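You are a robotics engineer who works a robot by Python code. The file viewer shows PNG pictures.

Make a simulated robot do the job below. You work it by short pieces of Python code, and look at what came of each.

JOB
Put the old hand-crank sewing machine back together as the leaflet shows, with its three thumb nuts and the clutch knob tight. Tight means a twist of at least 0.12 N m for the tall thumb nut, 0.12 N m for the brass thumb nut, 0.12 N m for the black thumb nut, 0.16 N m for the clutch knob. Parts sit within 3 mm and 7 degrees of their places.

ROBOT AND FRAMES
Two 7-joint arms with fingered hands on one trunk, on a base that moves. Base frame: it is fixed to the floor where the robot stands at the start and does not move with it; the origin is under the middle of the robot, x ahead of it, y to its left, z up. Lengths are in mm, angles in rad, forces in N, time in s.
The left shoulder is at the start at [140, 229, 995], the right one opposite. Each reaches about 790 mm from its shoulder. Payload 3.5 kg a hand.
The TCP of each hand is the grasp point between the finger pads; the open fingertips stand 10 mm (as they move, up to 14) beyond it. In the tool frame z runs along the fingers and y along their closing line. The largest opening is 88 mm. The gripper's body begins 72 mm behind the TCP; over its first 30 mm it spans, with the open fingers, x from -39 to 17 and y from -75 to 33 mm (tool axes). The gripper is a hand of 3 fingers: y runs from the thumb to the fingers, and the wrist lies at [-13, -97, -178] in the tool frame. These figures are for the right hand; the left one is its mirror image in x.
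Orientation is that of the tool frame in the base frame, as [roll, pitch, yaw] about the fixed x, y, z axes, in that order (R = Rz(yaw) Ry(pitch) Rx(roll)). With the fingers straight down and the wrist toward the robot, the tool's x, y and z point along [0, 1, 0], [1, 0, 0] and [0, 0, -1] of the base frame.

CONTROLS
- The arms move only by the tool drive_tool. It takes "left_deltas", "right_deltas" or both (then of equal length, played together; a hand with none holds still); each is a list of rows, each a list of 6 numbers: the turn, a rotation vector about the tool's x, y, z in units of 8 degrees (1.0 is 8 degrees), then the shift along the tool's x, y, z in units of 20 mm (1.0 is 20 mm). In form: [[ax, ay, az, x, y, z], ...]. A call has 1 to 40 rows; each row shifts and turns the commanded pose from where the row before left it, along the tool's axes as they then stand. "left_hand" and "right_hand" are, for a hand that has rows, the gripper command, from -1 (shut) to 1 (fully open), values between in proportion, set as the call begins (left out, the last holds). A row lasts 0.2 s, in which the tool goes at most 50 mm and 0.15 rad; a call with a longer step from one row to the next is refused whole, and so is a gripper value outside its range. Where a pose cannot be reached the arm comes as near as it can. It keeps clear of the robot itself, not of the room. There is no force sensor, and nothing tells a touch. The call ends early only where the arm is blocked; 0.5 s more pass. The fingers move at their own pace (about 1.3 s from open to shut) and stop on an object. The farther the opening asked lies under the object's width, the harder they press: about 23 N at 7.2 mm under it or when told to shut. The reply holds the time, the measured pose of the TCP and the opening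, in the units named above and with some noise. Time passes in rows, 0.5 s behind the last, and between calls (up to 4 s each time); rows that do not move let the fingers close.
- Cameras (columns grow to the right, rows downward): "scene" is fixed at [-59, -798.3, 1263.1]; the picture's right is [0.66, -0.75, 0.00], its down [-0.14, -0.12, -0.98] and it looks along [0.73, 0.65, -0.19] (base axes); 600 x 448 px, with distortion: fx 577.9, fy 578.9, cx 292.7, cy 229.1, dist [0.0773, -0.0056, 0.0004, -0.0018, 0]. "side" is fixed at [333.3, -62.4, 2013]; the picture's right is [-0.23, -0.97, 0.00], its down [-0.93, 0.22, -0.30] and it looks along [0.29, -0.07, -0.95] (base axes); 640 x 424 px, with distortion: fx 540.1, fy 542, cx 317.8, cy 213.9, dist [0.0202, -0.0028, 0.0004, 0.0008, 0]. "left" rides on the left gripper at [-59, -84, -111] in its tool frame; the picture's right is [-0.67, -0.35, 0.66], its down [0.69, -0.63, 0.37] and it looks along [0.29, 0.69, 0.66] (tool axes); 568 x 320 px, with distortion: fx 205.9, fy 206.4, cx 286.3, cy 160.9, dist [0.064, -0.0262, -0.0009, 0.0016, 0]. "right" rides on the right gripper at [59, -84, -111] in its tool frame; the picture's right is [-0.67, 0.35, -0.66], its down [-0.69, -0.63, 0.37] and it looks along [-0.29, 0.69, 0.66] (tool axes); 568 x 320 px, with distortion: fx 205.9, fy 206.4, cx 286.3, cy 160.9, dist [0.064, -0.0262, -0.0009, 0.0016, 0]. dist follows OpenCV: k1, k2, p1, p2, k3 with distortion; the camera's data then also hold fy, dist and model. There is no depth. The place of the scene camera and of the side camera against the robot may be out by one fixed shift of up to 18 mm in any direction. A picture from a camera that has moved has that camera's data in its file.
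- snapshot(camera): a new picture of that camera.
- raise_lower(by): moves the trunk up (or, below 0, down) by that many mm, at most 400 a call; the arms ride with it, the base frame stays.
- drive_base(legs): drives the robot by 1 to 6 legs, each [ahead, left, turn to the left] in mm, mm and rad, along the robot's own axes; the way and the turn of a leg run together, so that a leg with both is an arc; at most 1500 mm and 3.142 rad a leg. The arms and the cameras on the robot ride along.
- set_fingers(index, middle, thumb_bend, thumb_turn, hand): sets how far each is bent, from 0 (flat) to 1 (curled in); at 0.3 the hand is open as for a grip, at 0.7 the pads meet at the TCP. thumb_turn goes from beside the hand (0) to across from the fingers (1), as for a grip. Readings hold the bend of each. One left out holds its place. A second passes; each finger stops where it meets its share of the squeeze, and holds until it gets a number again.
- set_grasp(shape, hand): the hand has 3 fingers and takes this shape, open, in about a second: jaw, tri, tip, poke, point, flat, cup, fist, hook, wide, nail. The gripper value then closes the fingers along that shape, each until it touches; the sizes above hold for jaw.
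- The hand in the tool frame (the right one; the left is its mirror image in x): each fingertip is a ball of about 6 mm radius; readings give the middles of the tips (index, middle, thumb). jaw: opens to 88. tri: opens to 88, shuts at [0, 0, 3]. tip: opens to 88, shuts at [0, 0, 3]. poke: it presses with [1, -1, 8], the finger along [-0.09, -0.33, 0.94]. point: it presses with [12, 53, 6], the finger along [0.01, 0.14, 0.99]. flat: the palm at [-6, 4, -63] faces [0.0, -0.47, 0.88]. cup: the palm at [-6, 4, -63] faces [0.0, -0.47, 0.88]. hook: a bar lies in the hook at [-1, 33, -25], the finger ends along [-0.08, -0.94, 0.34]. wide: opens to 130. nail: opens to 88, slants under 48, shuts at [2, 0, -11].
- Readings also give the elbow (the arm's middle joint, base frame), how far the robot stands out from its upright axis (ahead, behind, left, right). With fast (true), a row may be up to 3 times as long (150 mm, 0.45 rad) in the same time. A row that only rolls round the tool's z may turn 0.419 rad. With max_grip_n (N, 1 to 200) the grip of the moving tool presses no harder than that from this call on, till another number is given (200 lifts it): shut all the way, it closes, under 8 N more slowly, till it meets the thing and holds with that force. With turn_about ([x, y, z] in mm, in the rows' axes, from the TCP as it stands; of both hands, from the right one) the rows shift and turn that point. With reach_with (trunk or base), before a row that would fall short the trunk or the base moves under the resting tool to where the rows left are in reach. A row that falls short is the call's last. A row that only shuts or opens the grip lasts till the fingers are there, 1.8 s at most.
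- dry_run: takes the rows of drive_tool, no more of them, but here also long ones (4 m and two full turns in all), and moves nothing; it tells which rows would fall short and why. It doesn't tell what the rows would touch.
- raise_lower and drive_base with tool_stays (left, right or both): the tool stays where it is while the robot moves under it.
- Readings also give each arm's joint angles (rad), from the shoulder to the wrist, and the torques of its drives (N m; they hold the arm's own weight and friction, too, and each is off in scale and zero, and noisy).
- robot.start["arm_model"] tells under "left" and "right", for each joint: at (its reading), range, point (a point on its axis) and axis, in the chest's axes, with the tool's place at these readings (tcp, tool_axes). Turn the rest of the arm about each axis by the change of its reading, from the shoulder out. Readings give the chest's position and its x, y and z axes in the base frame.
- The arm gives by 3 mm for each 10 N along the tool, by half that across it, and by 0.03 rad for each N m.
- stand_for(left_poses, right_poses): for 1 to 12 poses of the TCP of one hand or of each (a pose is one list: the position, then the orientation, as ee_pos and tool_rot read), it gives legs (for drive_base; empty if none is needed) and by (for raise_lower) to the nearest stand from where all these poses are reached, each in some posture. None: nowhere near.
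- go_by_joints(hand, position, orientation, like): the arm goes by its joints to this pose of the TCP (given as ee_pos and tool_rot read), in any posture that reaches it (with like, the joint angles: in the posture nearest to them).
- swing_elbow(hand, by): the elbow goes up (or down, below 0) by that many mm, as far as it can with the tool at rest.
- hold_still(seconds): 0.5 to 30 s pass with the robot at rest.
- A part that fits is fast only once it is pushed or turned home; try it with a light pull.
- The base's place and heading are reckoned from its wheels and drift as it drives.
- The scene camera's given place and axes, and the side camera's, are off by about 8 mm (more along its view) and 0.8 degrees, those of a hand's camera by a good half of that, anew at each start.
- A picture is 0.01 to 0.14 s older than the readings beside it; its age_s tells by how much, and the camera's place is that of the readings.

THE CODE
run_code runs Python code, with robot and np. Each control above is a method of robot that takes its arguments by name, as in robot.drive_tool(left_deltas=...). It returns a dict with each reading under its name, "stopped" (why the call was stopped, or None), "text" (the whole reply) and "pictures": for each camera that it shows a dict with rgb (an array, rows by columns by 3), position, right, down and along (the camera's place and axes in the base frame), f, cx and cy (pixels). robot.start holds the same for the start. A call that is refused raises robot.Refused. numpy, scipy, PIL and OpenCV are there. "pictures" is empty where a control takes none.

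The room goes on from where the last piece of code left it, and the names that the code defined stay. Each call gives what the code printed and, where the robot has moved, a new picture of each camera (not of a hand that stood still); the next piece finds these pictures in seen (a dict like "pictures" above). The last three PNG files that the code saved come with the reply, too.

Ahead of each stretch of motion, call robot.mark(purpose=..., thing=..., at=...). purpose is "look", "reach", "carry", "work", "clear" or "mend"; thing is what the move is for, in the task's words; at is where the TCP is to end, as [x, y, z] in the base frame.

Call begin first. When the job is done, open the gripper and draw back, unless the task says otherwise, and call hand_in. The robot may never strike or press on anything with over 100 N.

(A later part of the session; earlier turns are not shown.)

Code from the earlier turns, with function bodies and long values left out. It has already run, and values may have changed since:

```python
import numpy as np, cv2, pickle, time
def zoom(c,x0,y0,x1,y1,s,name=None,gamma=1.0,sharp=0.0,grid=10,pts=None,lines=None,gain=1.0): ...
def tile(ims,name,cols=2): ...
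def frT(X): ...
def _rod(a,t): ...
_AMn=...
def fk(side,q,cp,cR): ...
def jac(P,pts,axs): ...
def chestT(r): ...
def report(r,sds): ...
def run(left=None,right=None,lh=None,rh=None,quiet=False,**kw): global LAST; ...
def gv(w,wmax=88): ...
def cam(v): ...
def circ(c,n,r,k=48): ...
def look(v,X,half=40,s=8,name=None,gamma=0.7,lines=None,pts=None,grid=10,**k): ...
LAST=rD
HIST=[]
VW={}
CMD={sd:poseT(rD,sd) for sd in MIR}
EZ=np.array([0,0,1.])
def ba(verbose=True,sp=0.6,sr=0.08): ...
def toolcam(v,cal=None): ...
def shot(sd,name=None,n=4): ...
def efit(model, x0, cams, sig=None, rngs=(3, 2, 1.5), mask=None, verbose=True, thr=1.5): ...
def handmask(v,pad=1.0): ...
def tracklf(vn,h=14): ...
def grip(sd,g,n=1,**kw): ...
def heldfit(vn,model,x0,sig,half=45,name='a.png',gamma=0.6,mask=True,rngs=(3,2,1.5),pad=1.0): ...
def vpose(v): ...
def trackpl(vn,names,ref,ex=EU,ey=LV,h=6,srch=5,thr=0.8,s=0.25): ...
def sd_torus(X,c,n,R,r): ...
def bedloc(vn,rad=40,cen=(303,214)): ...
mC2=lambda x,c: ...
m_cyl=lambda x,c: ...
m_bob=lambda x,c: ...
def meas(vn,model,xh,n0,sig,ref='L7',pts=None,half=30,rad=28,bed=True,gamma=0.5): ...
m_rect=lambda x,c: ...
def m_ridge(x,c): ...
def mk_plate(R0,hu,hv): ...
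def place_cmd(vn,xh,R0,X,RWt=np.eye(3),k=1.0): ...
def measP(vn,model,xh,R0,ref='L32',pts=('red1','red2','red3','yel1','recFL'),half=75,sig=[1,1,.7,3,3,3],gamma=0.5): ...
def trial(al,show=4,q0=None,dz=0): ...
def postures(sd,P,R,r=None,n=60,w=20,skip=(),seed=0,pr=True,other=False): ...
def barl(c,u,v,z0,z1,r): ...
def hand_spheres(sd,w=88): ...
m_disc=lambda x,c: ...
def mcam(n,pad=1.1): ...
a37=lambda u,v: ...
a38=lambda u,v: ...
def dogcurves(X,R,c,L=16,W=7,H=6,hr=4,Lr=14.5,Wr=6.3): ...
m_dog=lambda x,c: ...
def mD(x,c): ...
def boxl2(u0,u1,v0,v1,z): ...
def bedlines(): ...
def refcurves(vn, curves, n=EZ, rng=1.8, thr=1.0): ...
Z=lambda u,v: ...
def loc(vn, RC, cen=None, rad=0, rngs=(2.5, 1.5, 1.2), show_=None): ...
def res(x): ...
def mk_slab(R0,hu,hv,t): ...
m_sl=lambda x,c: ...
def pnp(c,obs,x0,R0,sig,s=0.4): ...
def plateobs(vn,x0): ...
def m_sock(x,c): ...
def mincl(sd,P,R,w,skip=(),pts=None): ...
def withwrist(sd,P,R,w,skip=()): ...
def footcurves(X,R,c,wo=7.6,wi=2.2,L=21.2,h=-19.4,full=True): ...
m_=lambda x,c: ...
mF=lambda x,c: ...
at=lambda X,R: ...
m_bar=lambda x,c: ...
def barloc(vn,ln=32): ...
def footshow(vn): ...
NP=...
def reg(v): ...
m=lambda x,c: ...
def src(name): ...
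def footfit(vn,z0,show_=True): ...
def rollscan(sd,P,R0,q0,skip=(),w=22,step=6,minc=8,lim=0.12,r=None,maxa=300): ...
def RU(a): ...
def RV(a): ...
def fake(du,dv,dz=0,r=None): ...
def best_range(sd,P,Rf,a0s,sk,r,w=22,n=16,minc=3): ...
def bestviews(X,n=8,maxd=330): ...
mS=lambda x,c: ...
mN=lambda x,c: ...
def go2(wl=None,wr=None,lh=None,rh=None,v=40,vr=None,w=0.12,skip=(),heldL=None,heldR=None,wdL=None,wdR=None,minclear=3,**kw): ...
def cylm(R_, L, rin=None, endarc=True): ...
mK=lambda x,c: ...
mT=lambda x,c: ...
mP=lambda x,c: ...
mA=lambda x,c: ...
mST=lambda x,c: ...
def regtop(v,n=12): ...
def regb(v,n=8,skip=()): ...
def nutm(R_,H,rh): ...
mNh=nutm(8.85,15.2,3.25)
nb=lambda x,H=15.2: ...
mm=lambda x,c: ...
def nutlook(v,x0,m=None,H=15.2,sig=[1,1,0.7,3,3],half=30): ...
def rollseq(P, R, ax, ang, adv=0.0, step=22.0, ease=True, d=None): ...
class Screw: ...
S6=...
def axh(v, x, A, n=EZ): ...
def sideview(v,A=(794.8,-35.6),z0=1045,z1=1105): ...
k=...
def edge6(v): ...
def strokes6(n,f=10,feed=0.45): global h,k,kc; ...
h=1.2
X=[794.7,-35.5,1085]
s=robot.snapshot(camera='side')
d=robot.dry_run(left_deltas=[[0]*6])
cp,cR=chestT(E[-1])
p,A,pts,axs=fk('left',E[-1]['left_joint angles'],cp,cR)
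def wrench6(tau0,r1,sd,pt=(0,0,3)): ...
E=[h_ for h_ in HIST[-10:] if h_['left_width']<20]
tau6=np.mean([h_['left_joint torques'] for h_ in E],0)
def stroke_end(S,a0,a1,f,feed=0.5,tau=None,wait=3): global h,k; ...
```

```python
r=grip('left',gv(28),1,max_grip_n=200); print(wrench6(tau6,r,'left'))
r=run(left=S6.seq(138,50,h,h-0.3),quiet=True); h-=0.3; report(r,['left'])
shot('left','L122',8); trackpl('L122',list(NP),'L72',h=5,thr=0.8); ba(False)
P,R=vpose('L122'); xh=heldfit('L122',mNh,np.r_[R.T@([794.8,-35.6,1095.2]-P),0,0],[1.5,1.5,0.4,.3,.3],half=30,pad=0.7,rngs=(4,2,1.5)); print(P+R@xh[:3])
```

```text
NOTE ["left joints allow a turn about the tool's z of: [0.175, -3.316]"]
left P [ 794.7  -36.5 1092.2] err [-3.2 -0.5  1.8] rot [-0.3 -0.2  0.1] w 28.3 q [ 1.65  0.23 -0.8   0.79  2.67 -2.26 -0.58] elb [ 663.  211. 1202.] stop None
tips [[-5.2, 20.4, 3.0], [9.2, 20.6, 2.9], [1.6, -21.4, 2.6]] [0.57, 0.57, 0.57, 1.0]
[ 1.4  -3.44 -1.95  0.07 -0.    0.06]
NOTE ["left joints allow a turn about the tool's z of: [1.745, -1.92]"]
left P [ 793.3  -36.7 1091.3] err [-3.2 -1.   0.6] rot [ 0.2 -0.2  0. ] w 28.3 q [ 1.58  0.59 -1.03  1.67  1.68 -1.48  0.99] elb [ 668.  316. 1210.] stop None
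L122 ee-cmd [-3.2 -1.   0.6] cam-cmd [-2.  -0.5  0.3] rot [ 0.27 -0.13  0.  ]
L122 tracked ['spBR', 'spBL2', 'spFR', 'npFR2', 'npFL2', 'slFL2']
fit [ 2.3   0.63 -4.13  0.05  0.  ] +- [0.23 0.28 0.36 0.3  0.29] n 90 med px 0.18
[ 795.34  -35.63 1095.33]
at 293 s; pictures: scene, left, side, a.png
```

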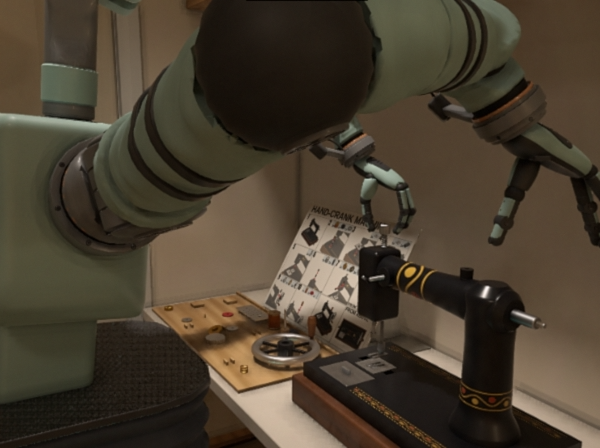

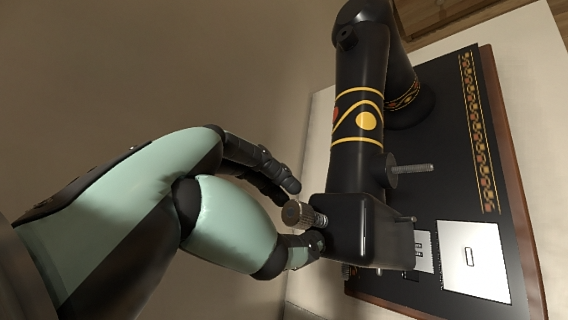

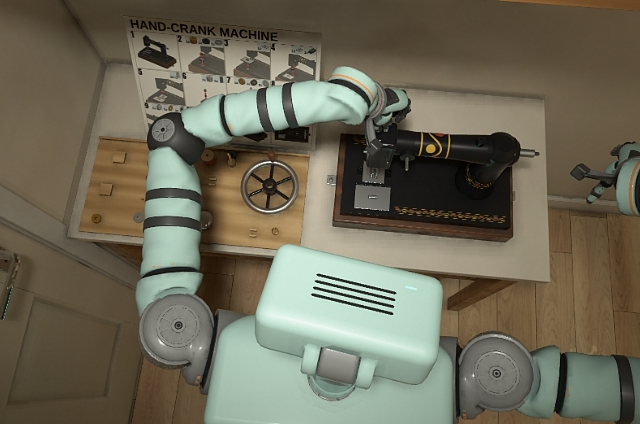

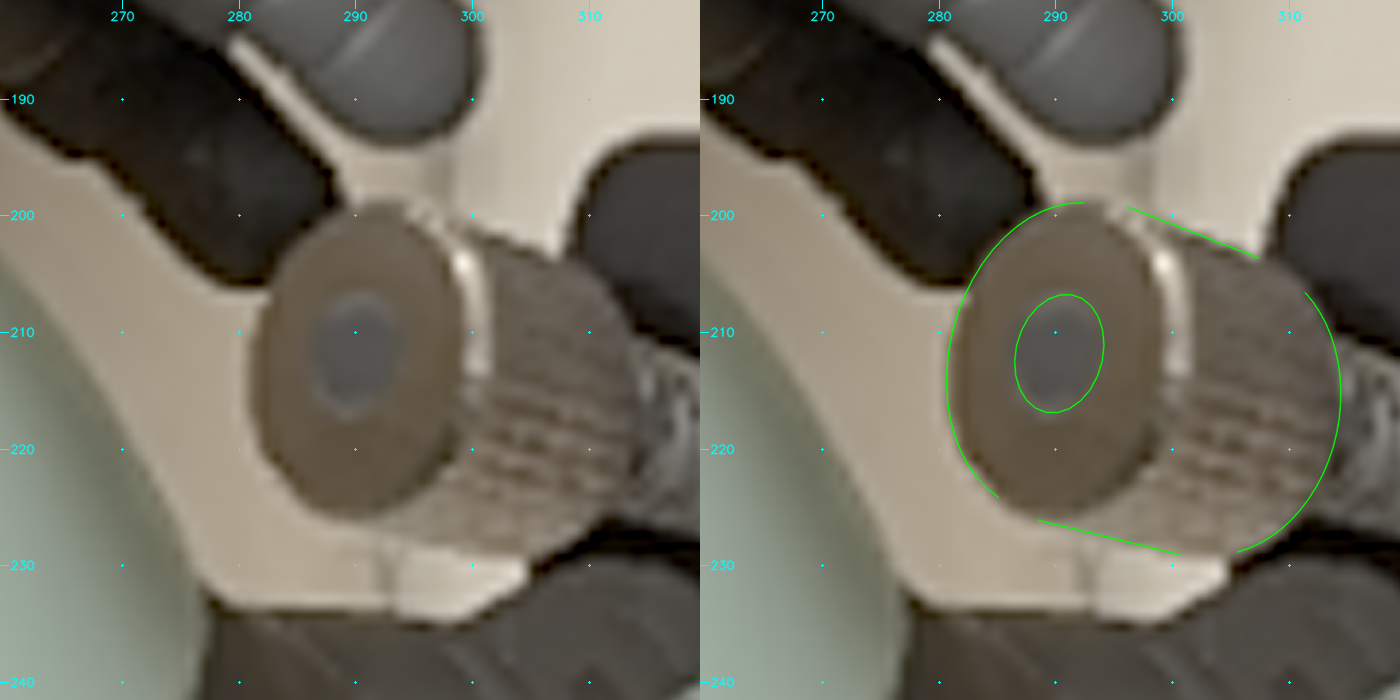

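```python
shot('scene','C21',40); X=[794.7,-35.5,1080]; c=cam('C21')
L=[circ([794.3,-35.1,z],EZ,r_) for z,r_ in ((1095.3,8.9),(1080.1,8.9),(1078.6,4.9),(1057,4.9))]
tile([look('C10',X,17,18,gamma=0.9,sharp=0.5,gain=1.5),look('C21',X,17,18,gamma=0.9,sharp=0.5,gain=1.5),look('C21',X,17,18,gamma=0.9,gain=1.5,lines=L)],'a.png',3)
cs=[cam('L102')]; cs[0]['mask']=handmask('L102',0.8)
xs=efit(mS,[794.7,-35.5,1078.5,4.9,1057],cs,[0.6,0.6,2,.1,2])
tile([sideview(v) for v in ('L102','L111','L122')],'b.png',4)
```

```text
fit [ 794.8   -35.68 1079.19    5.03 1057.99] +- [0.38 0.38 0.66 0.08 0.78] n 89 med px 0.26
at 293 s; pictures: a.png, b.png
```

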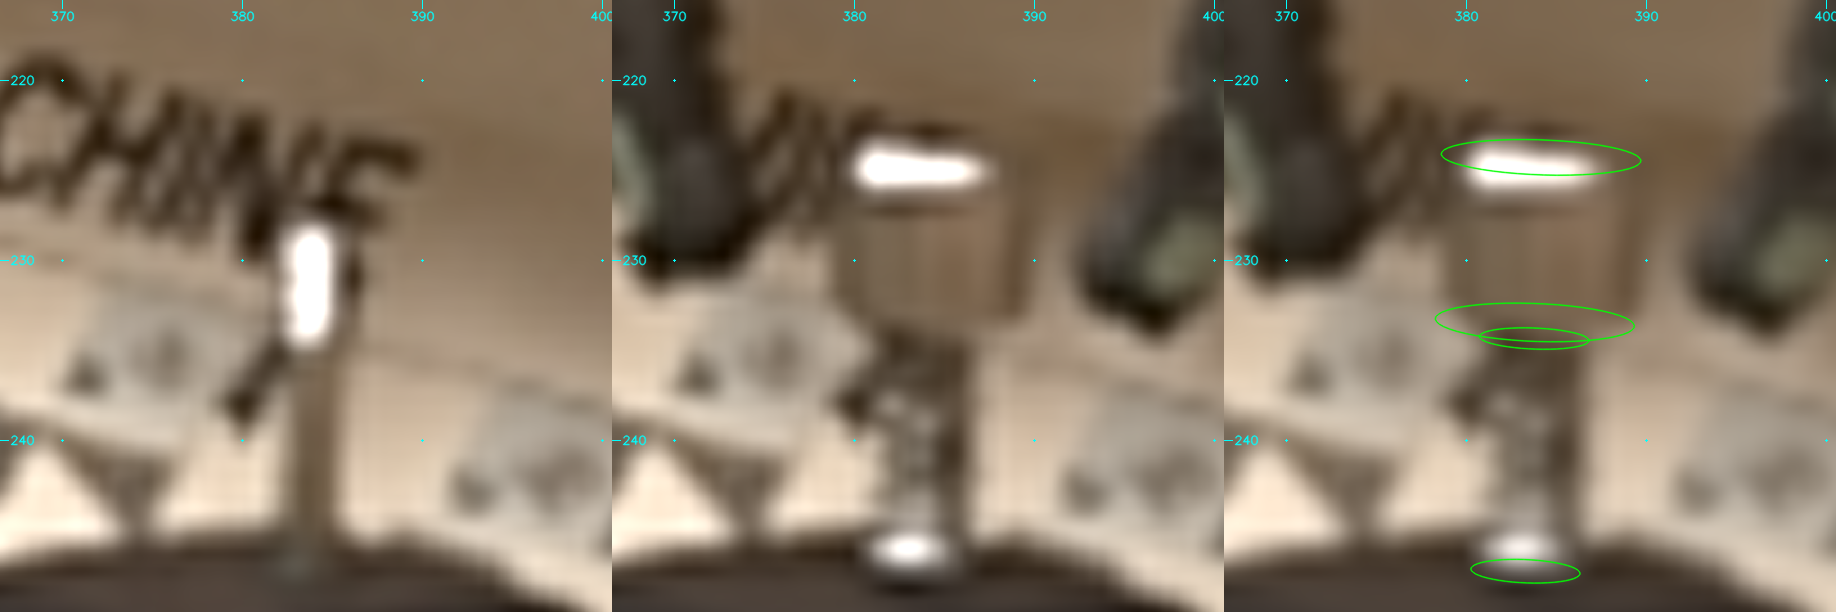

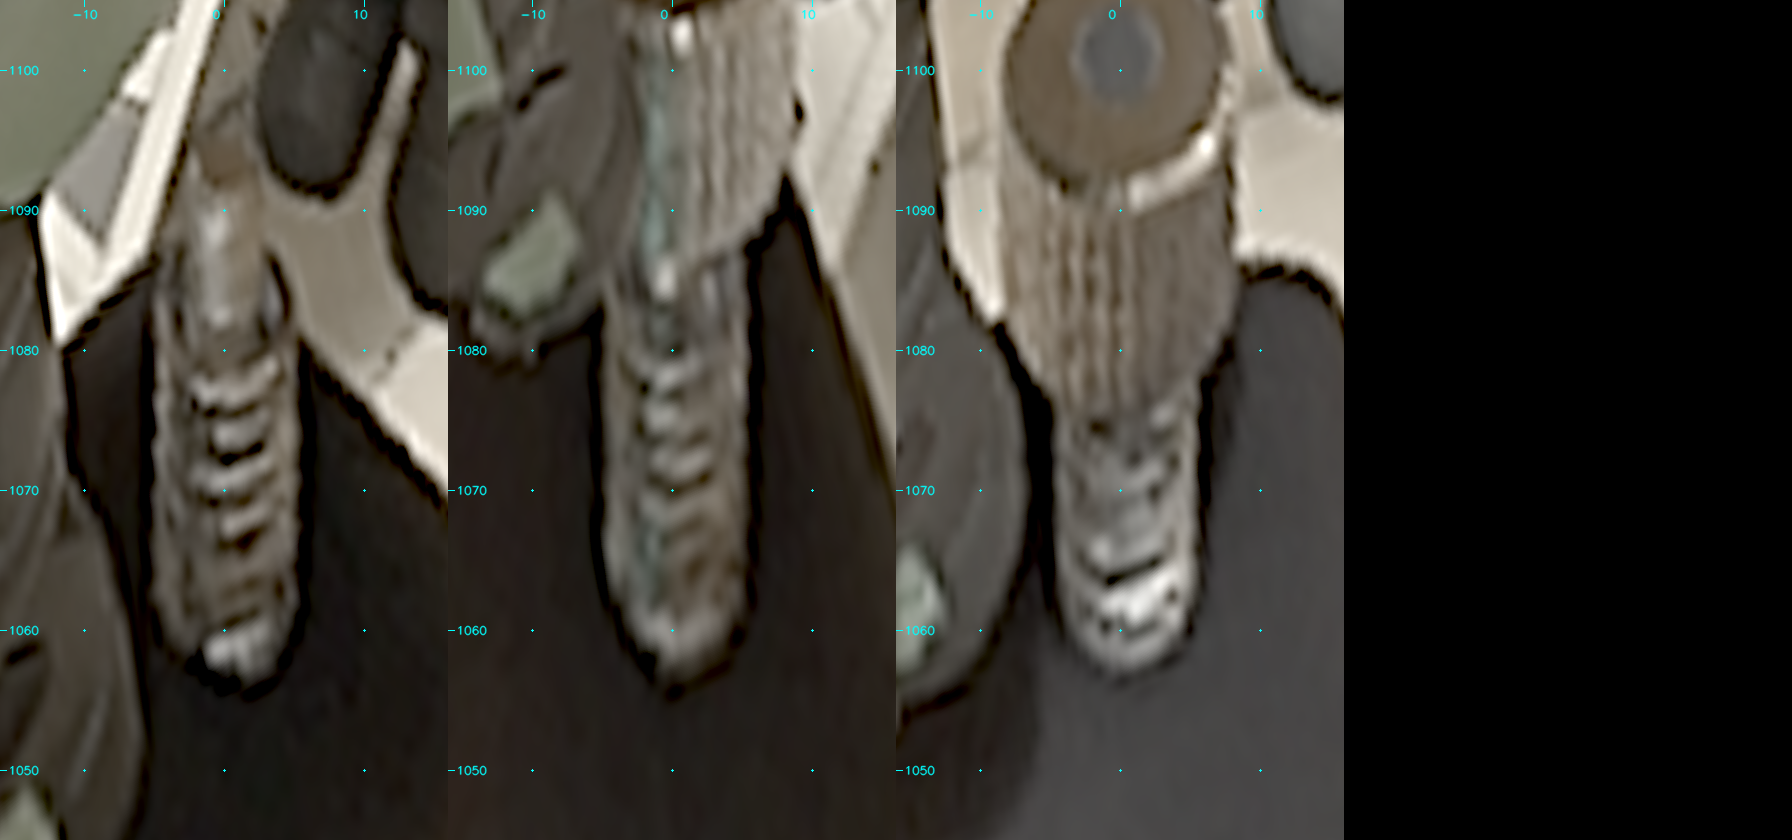

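```python
def gfeat(sd,r):
    cp,cR=chestT(r); q=r[sd+'_joint angles']; m=_AMn[sd]; R=cR.copy(); t=cp.copy(); pts=[];axs=[];Rs=[]
    for i in range(7):
        p=R@m['pt'][i]+t; ax=R@m['ax'][i]; pts.append(p); axs.append(ax); Q=_rod(ax,q[i]-m['at'][i]); R=Q@R; t=Q@(t-p)+p; Rs.append(R)
    F=[]
    for j in range(7):
        w=np.cross(EZ,axs[j]); F.append(np.concatenate([w@Rs[i] for i in range(j,7)]+[[1.]]))
    return F
GM={}
def fitg(sd,idx=None):
    H=[h_ for h_ in HIST if sd+'_joint torques' in h_]; F=[gfeat(sd,h_) for h_ in H]; T=np.array([h_[sd+'_joint torques'] for h_ in H]); Q=np.array([h_[sd+'_joint angles'] for h_ in H])
    dq=np.vstack([np.zeros(7),np.diff(Q,axis=0)]); S=np.tanh(dq/0.02)
    sg=np.array([.4,.4,.25,.2,.07,.06,.05]); w=np.ones(len(H)); out=[]
    for it in range(12):
        out=[]; Rz_=[]
        for j in range(7):
            A=np.c_[np.array([f[j] for f in F]),S[:,j]]; lam=np.diag(np.r_[np.full(A.shape[1]-2,sg[j]/(6 if j<4 else 1.0)),sg[j]/0.5,sg[j]/0.3])
            x=np.linalg.lstsq(np.vstack([A*w[:,None],lam]),np.r_[T[:,j]*w,np.zeros(A.shape[1])],rcond=None)[0]; out.append(x); Rz_.append(T[:,j]-A@x)
        Rz_=np.array(Rz_).T; e=((Rz_/sg)**2).mean(1); w=1/(1+(e/2)**2)**0.5
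    GM[sd]=out; ok=e<2.5; print(len(H),ok.sum(),'rms',np.sqrt((Rz_[ok]**2).mean(0)),'friction',np.array([x[-1] for x in out]))
def tau0(sd,r): return np.array([f@x[:-1] for f,x in zip(gfeat(sd,r),GM[sd])])
def W6(sd,r=None,pt=(0,0,3)): r=r or LAST; return wrench6(tau0(sd,r),r,sd,pt)
fitg('left')
for h_ in HIST[-18:]: print(h_['clock'],h_['left_width'],W6('left',h_).round(2))
```

```text
158 103 rms [0.3  0.33 0.17 0.17 0.05 0.05 0.03] friction [ 0.06 -0.05 -0.03 -0.11  0.01 -0.01 -0.01]
240.1 11.5 [ 0.81 -0.42 -0.64  0.01  0.02  0.07]
241.0 11.5 [-0.52 -0.23  0.38 -0.05  0.   -0.01]
241.6 11.7 [ 0.07 -0.16  3.53  0.05 -0.    0.  ]
244.2 12.2 [ 1.57 -2.92  2.55  0.04  0.05  0.02]
247.7 28.3 [-0.37 -0.01  0.18 -0.04  0.01 -0.06]
251.6 13.5 [-2.25  2.7   2.4   0.02  0.03 -0.04]
255.1 28.7 [-0.2  -0.19  0.   -0.    0.02 -0.05]
258.6 12.1 [-4.87  0.45 -0.12  0.    0.03 -0.04]
262.7 28.7 [-0.47  0.13  1.42  0.04  0.02 -0.06]
266.4 11.9 [-0.3   5.09  1.05 -0.01  0.02 -0.04]
269.9 25.8 [ 0.41 -0.43 -0.73 -0.03 -0.    0.01]
273.8 12.8 [-0.3   3.54  1.49  0.03 -0.03  0.03]
277.5 25.9 [ 0.14  0.15 -0.41 -0.   -0.08 -0.01]
281.3 12.1 [ 0.84  1.8   2.8  -0.05  0.04 -0.03]
284.8 25.1 [-0.29  0.55  0.01  0.02 -0.01 -0.03]
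288.5 0.7 [-14.9   -2.4   -1.44   0.04   0.04   0.03]
290.6 28.3 [ 0.36 -0.68 -0.33  0.04  0.01  0.03]
292.7 28.3 [-0.37  0.33  0.29 -0.   -0.02 -0.  ]
at 293 s; pictures: none, as the robot has not moved
```

```python
P,R=CMD['left']; P1=P+R@[2.4,-0.2,-0.6]
r=run(left=[(P1,R)]*3,lh=-1,max_grip_n=13,quiet=True); print(r['left_width'],r['left_fingertips'],W6('left').round(2)); shot('left','T0',6)
def twist(sd,ang,ax,name,step=10,adv=0.0):
    P,R=CMD[sd]; r=run(**{sd:rollseq(P,R,ax,ang,adv,step=step,ease=False)},quiet=True); print(r[sd+'_width'],r[sd+'_fingertips'],W6(sd,pt=(ax[0],ax[1],3)).round(2)); shot(sd,name,6); return r
r=twist('left',30,(-0.1,0.8),'T1')
tile([zoom(toolcam(v),270,180,330,245,12,gamma=0.6,sharp=0.7) for v in ('T0','T1')],'a.png',2)
```

```text
NOTE ["left joints allow a turn about the tool's z of: [1.745, -1.92]"]
10.1 [[-4.7, 12.8, 3.7], [9.0, 9.3, 3.4], [-0.5, -12.9, 3.1]] [ 0.42 -0.27 -0.41  0.06  0.01 -0.  ]
T0 ee-cmd [-2.7 -1.5  1.7] cam-cmd [-4.5 -0.1  1. ] rot [ 0.37 -0.08 -0.11]
NOTE ["left joints allow a turn about the tool's z of: [1.222, -2.443]"]
9.5 [[-5.7, 10.7, 3.2], [10.7, 10.3, 3.3], [0.1, -12.2, 1.4]] [-0.95 -1.01 -1.18  0.06  0.01  0.06]
T1 ee-cmd [-4.4 -0.6  1. ] cam-cmd [-5.7 -0.6  0.4] rot [-0.14 -0.06 -0.04]
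at 295 s; pictures: scene, left, side, a.png
```

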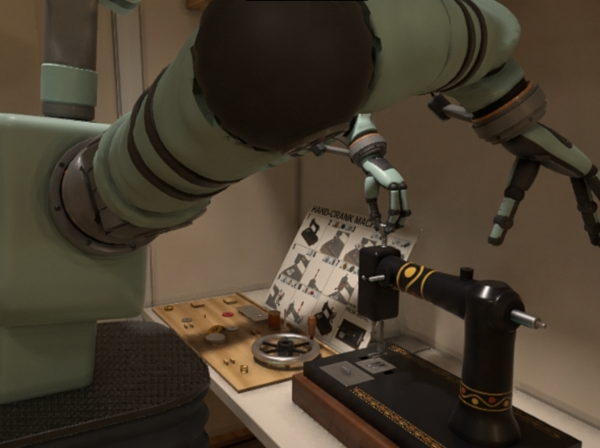

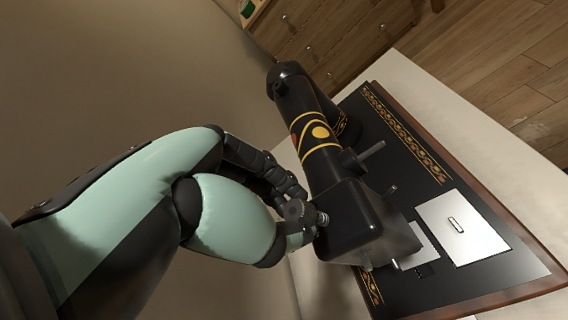

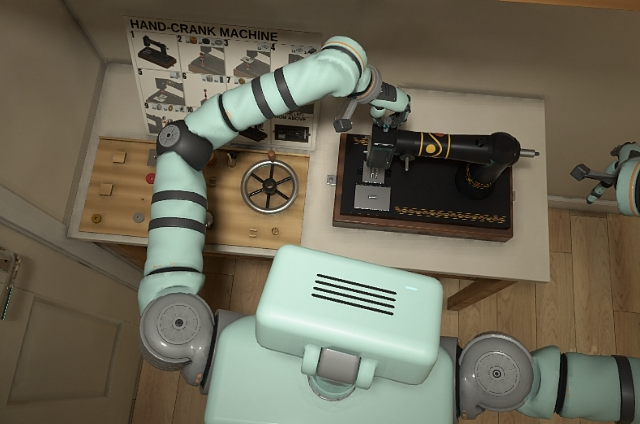

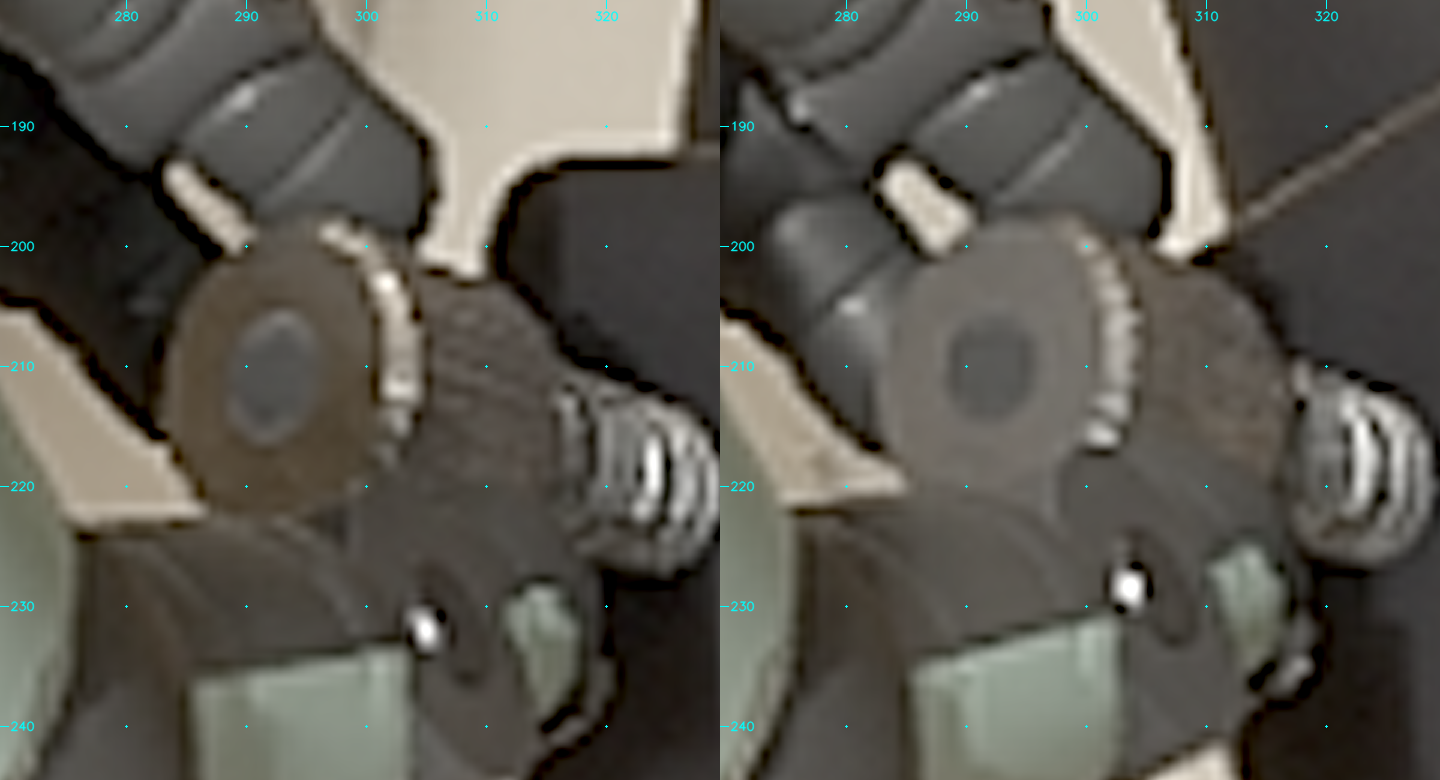

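```python
r=twist('left',55,(-0.1,0.8),'T2',step=12,adv=0.15)
tile([zoom(toolcam(v),270,180,330,245,10,gamma=0.6,sharp=0.7) for v in ('T0','T1','T2')],'a.png',3)
```

```text
NOTE ["left joints allow a turn about the tool's z of: [0.349, -3.316]"]
9.6 [[-5.7, 10.7, 3.2], [10.7, 10.3, 3.3], [-1.0, -11.2, 2.0]] [-2.03 -1.32 -1.71 -0.04  0.04  0.03]
T2 ee-cmd [-3.6 -1.   1.6] cam-cmd [-3.5  0.7  0.7] rot [-0.25  0.12 -0.18]
at 296 s; pictures: scene, left, side, a.png
```

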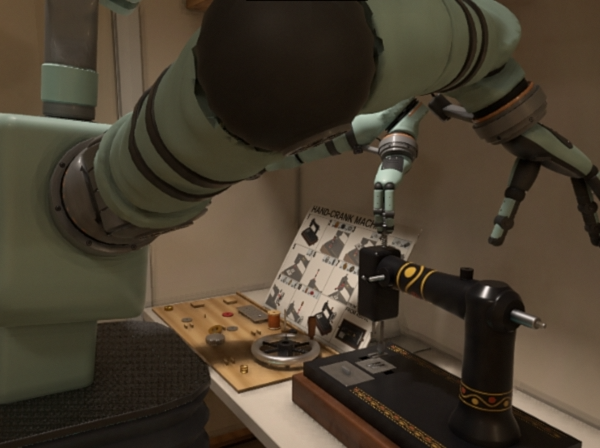

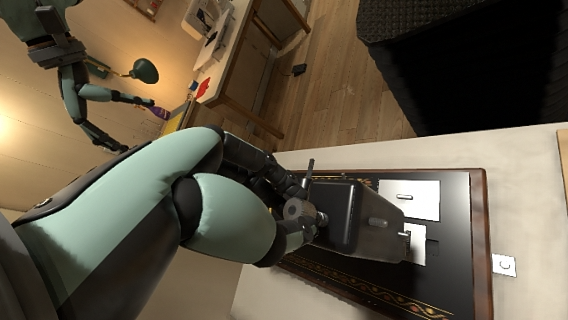

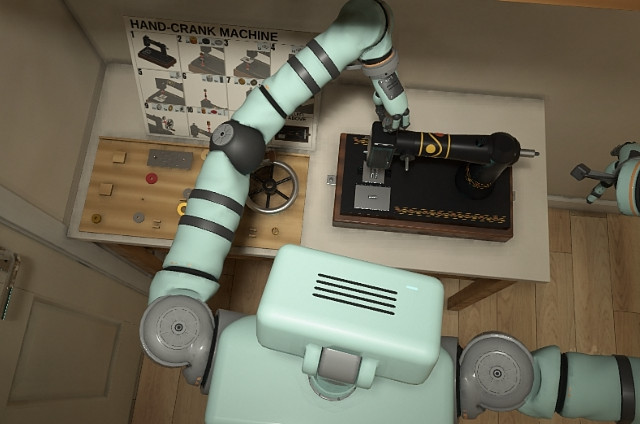

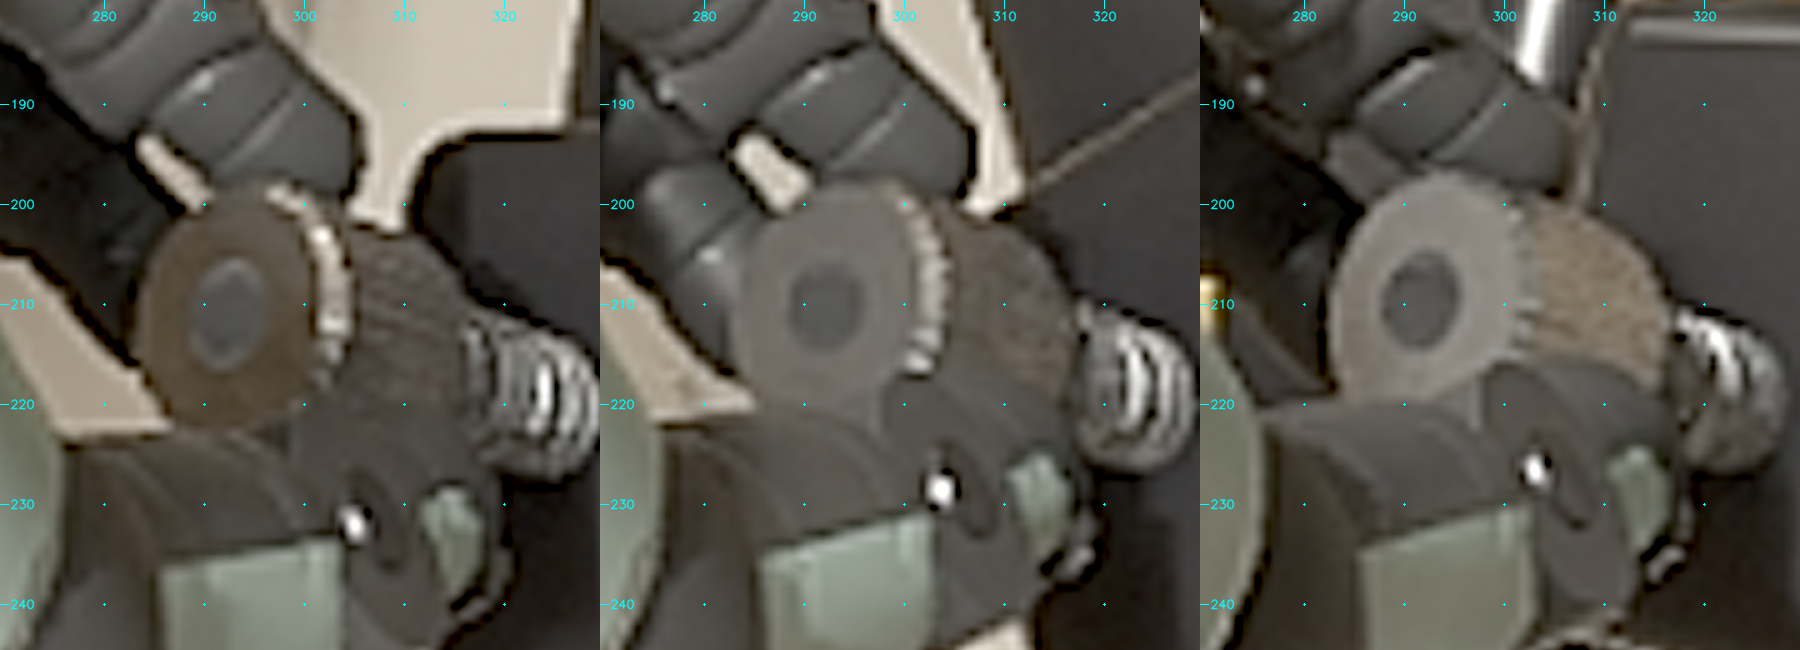

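```python
S6.ax=np.array([-0.5,0.9,0]); S6.C[:2]=[795.0,-35.6]; h=3.0
def a_now(S): return np.degrees(np.arctan2(*(S.R0.T@CMD[S.sd][1])[[1,0],0]))
a=a_now(S6); print(a)
r=S6.back(a,-40,h,26); shot('left','L123',6); tracklf('L123'); ba(False)
P,R=vpose('L123'); print('nut in tool',R.T@([795.0,-35.6,1095.1]-P))
r=stroke_end(S6,-40,138,12,0.4); print(W6('left').round(2))
trackpl('E%d'%(k-1),list(NP),'L72',h=5,thr=0.8); trackpl('T2',list(NP),'L72',h=5,thr=0.8); ba(False)
tile([sideview(v) for v in ('E120','T2','E%d'%(k-1))],'a.png',3)
```

```text
135.0
NOTE ["left joints allow a turn about the tool's z of: [3.316, -0.349]"]
L123 ee-cmd [-2.9  0.   2. ] cam-cmd [-2.  -0.2  1.6] rot [-0.08 -0.53  0.12]
L123 leaflet patches 15
nut in tool [-0.9   0.71 -2.95]
NOTE ["left joints allow a turn about the tool's z of: [0.175, -3.316]"]
E122 ee-cmd [-1.4  0.   1.8] cam-cmd [-2.6  0.9  0.9] rot [-0.67  0.24  0.14]
end 10.1 [[-3.5, 11.9, 3.0], [8.5, 7.2, 3.1], [-1.3, -12.5, 2.4]] [15.78, 2.62, 3.85, 1.99, 1.02, 0.57, 0.07]
[ 3.84  1.32  0.61  0.04  0.04 -0.01]
E122 tracked ['spBL2', 'spFR', 'npFR2', 'npFL2', 'slFL2']
T2 tracked ['spBL2', 'spFR', 'npFR2', 'npFL2', 'slFL2']
at 304 s; pictures: scene, side, a.png
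```

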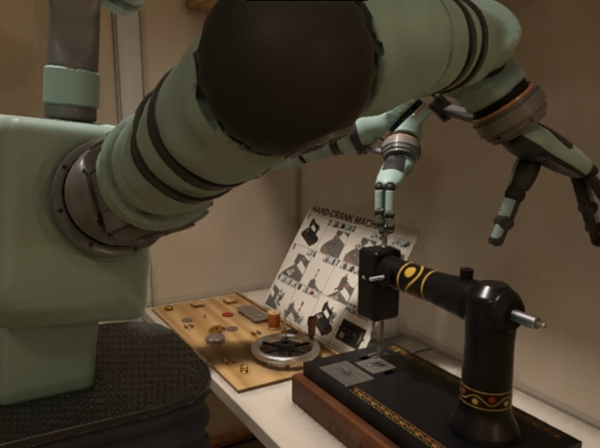

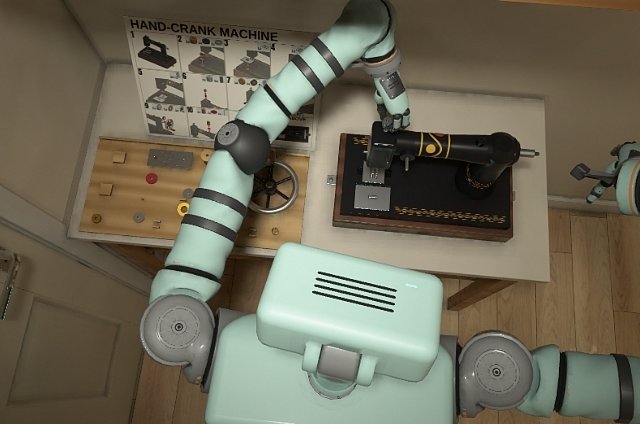

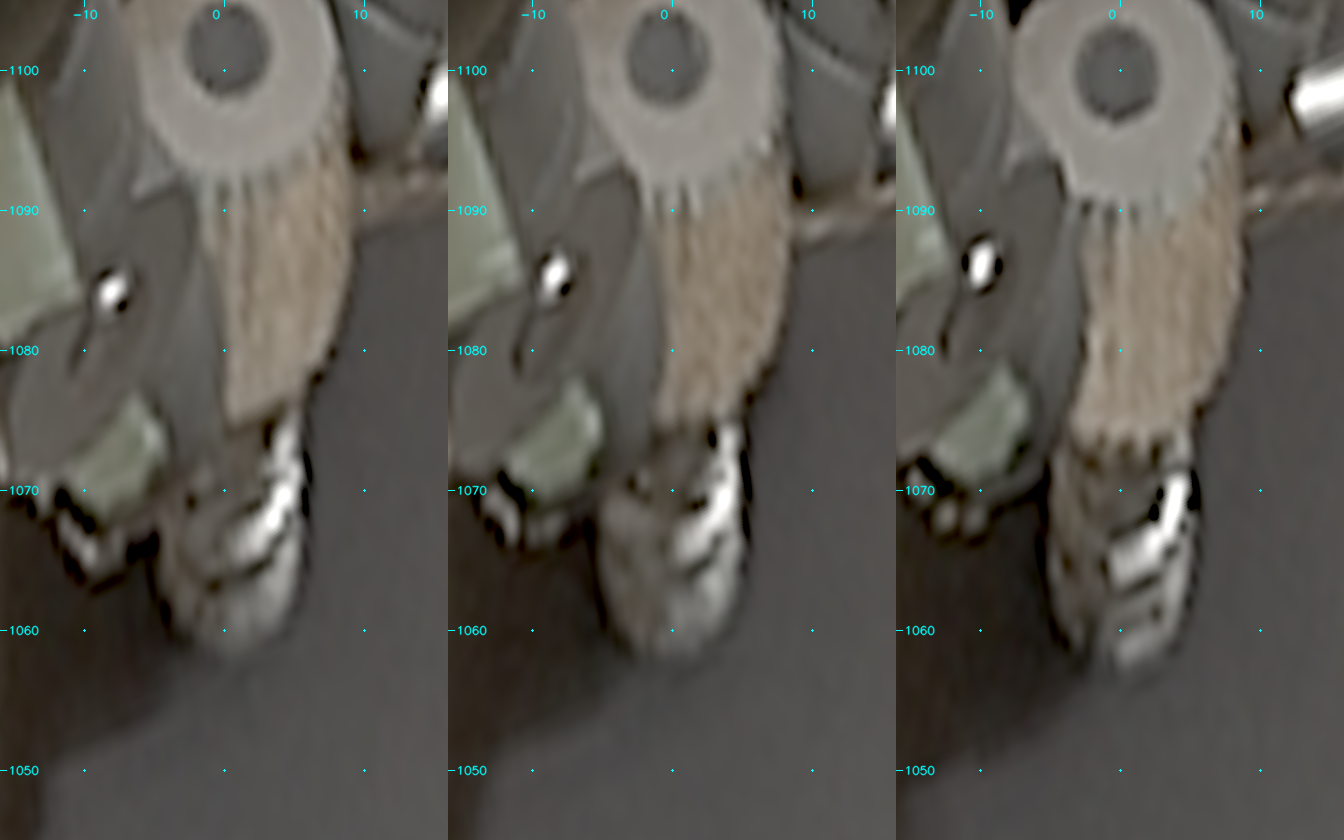

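```python
for i in range(3):
    r=S6.back(138,-40,h,26)
    r=stroke_end(S6,-40,138,12,0.45); w6=W6('left'); print(w6.round(2))
    trackpl('E%d'%(k-1),list(NP),'L72',h=5,thr=0.8)
    if w6[5]<-0.08 or r['left_fingertips'][2][0]<-4 or r['left_width']<7 or r['left_fingertips'][0][0]>-2.5: break
ba(False)
tile([sideview('E%d'%j) for j in range(122,k)],'a.png',4)
```

```text
NOTE ["left joints allow a turn about the tool's z of: [3.316, -0.349]"]
NOTE ["left joints allow a turn about the tool's z of: [0.175, -3.316]"]
E123 ee-cmd [-1.  -1.7  1.9] cam-cmd [0.5 0.5 1. ] rot [-0.5  -0.14  0.26]
end 8.5 [[-6.3, 11.4, 2.4], [9.0, 5.5, 2.0], [5.7, -8.6, 0.9]] [15.25, 3.74, 3.39, 1.98, 0.84, -0.07, 0.18]
[ 5.88 -2.92  0.67 -0.02  0.03 -0.04]
E123 tracked ['spBL2', 'spFR', 'npFR2', 'npFL2', 'slFL2']
NOTE ["left joints allow a turn about the tool's z of: [3.316, -0.349]"]
NOTE ["left joints allow a turn about the tool's z of: [0.175, -3.316]"]
E124 ee-cmd [-1.1 -3.6  0.9] cam-cmd [-0.8 -3.8 -0.3] rot [-0.65 -0.14  0.  ]
end 5.0 [[-3.8, 10.6, 4.0], [8.3, 5.1, 1.5], [5.5, -6.5, 1.2]] [14.7, 5.47, 2.9, 1.99, 0.8, -0.94, 0.33]
[ 9.31 -9.41 -0.2  -0.03  0.03 -0.11]
E124 tracked ['spBL2', 'spFR', 'npFL2', 'slFL2']
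at 318 s; pictures: scene, left, side, a.png
```

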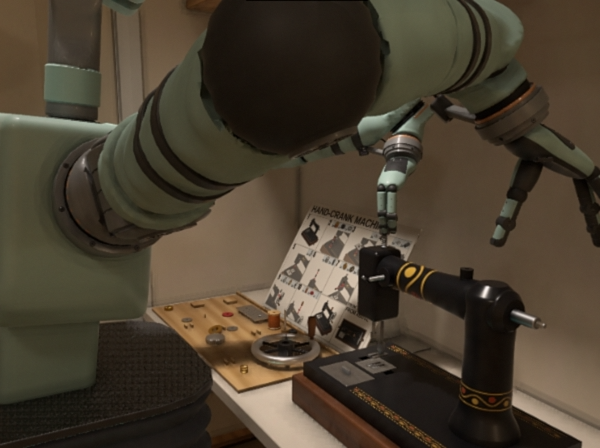

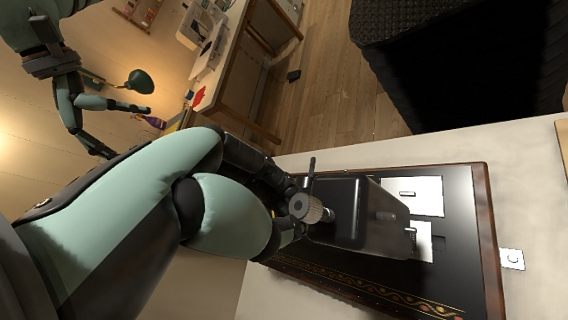

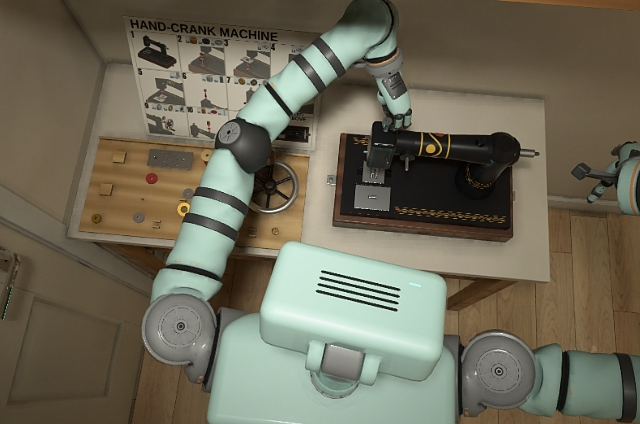

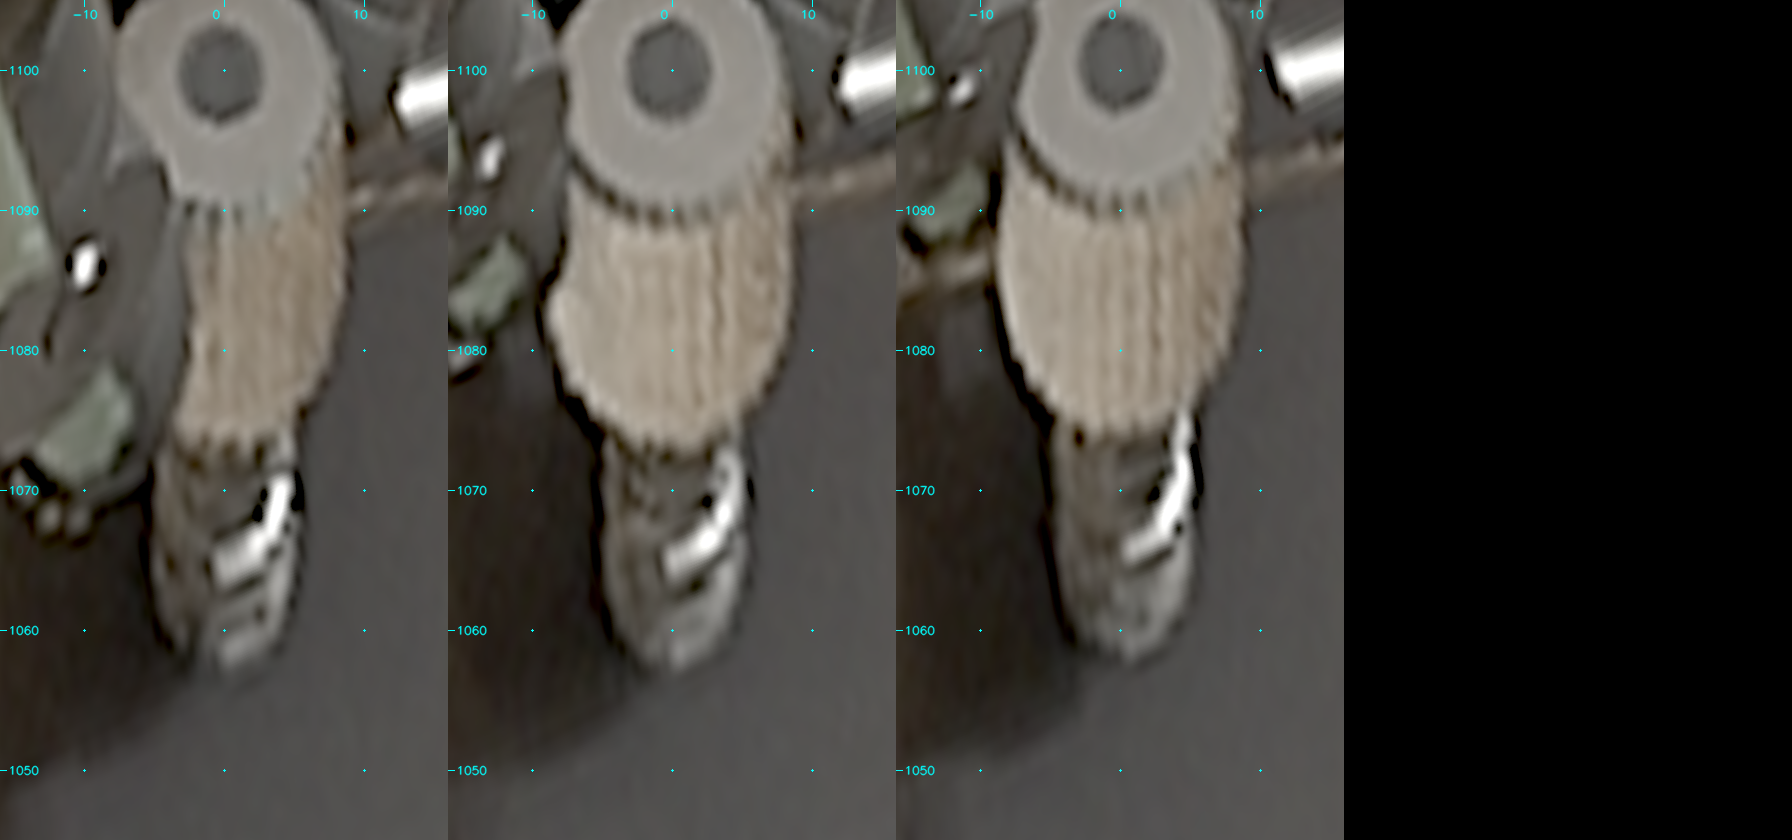

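```python
for v in ('E122','E123','E124'):
    P,R=vpose(v); x=heldfit(v,mNh,np.r_[R.T@([795.0,-35.6,1094.5]-P),0,0],[1.5,1.5,0.3,.3,.3],half=30,pad=0.6,rngs=(4,2,1.5))
    r_=VW[v]['r']; w6=wrench6(tau0('left',r_),r_,'left',(x[0],x[1],3)); print(v,(P+R@x[:3]).round(1),'F tool',(R.T@w6[:3]).round(1),'Mz %.2f'%w6[5],r_['left_fingertips'],'hand-cmd tool',(R.T@(P-VW[v]['cmd']['left'][0]-[-2.8,0,1.5])).round(1))
S6.ax=np.array([0.4,0.8,0]); h=4.0
r=run(left=[CMD['left']]*3+S6.seq(138,50,h+0.3,h),lh=gv(26),max_grip_n=200,quiet=True)
shot('left','L125',8); trackpl('L125',list(NP),'L72',h=5,thr=0.8); ba(False); shot('scene','C22',40)
P,R=vpose('L125'); xh=heldfit('L125',mNh,np.r_[R.T@([795,-35.6,1094.5]-P),0,0],[1.5,1.5,0.4,.3,.3],half=30,pad=0.7,rngs=(4,2,1.5)); print(P+R@xh[:3])
X=[794.7,-35.5,1080]; tile([look(v,X,17,18,gamma=0.9,sharp=0.5,gain=1.3) for v in ('C21','C22')],'b.png',2)
for v in ('C21','C22'):
    g=VW[v]['f32'].mean(2); p=g[221:230,381:387].mean(1); p=np.clip(p-np.median(p)-15,0,None); print(v,'highlight row %.2f'%(221+(p*np.arange(9)).sum()/p.sum()))
```

```text
fit [-1.49  0.75 -3.28  0.03 -0.07] +- [0.19 0.24 0.29 0.3  0.3 ] n 66 med px 0.19
E122 [ 794.9  -35.5 1094.5] F tool [ 1.6 -3.7 -0.6] Mz -0.01 [[-3.5, 11.9, 3.0], [8.5, 7.2, 3.1], [-1.3, -12.5, 2.4]] hand-cmd tool [ 0.2 -0.7  0.2]
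fit [-3.32  0.61 -3.51  0.06 -0.07] +- [0.19 0.24 0.29 0.3  0.3 ] n 67 med px 0.13
E123 [ 795.   -35.5 1094.6] F tool [ 6.1 -2.4 -0.6] Mz -0.04 [[-6.3, 11.4, 2.4], [9.0, 5.5, 2.0], [5.7, -8.6, 0.9]] hand-cmd tool [ 2.1 -0.6 -0.1]
fit [-5.44 -0.34 -5.08  0.05 -0.05] +- [0.2  0.23 0.29 0.3  0.3 ] n 57 med px 0.15
E124 [ 794.7  -36.  1094.6] F tool [13.2 -0.6  0.3] Mz -0.12 [[-3.8, 10.6, 4.0], [8.3, 5.1, 1.5], [5.5, -6.5, 1.2]] hand-cmd tool [4.4 0.9 1.1]
NOTE ["left joints allow a turn about the tool's z of: [1.745, -1.92]"]
L125 ee-cmd [-4.1  0.2  2.4] cam-cmd [-4.9  1.6  2.5] rot [-0.08 -0.02  0.21]
L125 tracked ['spBL2', 'spFR', 'npFR2', 'npFL2']
fit [ 2.78  2.78 -2.74  0.04 -0.03] +- [0.26 0.29 0.37 0.3  0.3 ] n 85 med px 0.25
[ 795.96  -35.38 1094.71]
C21 highlight row 224.94
C22 highlight row 225.19
at 320 s; pictures: scene, left, side, a.png, b.png
```

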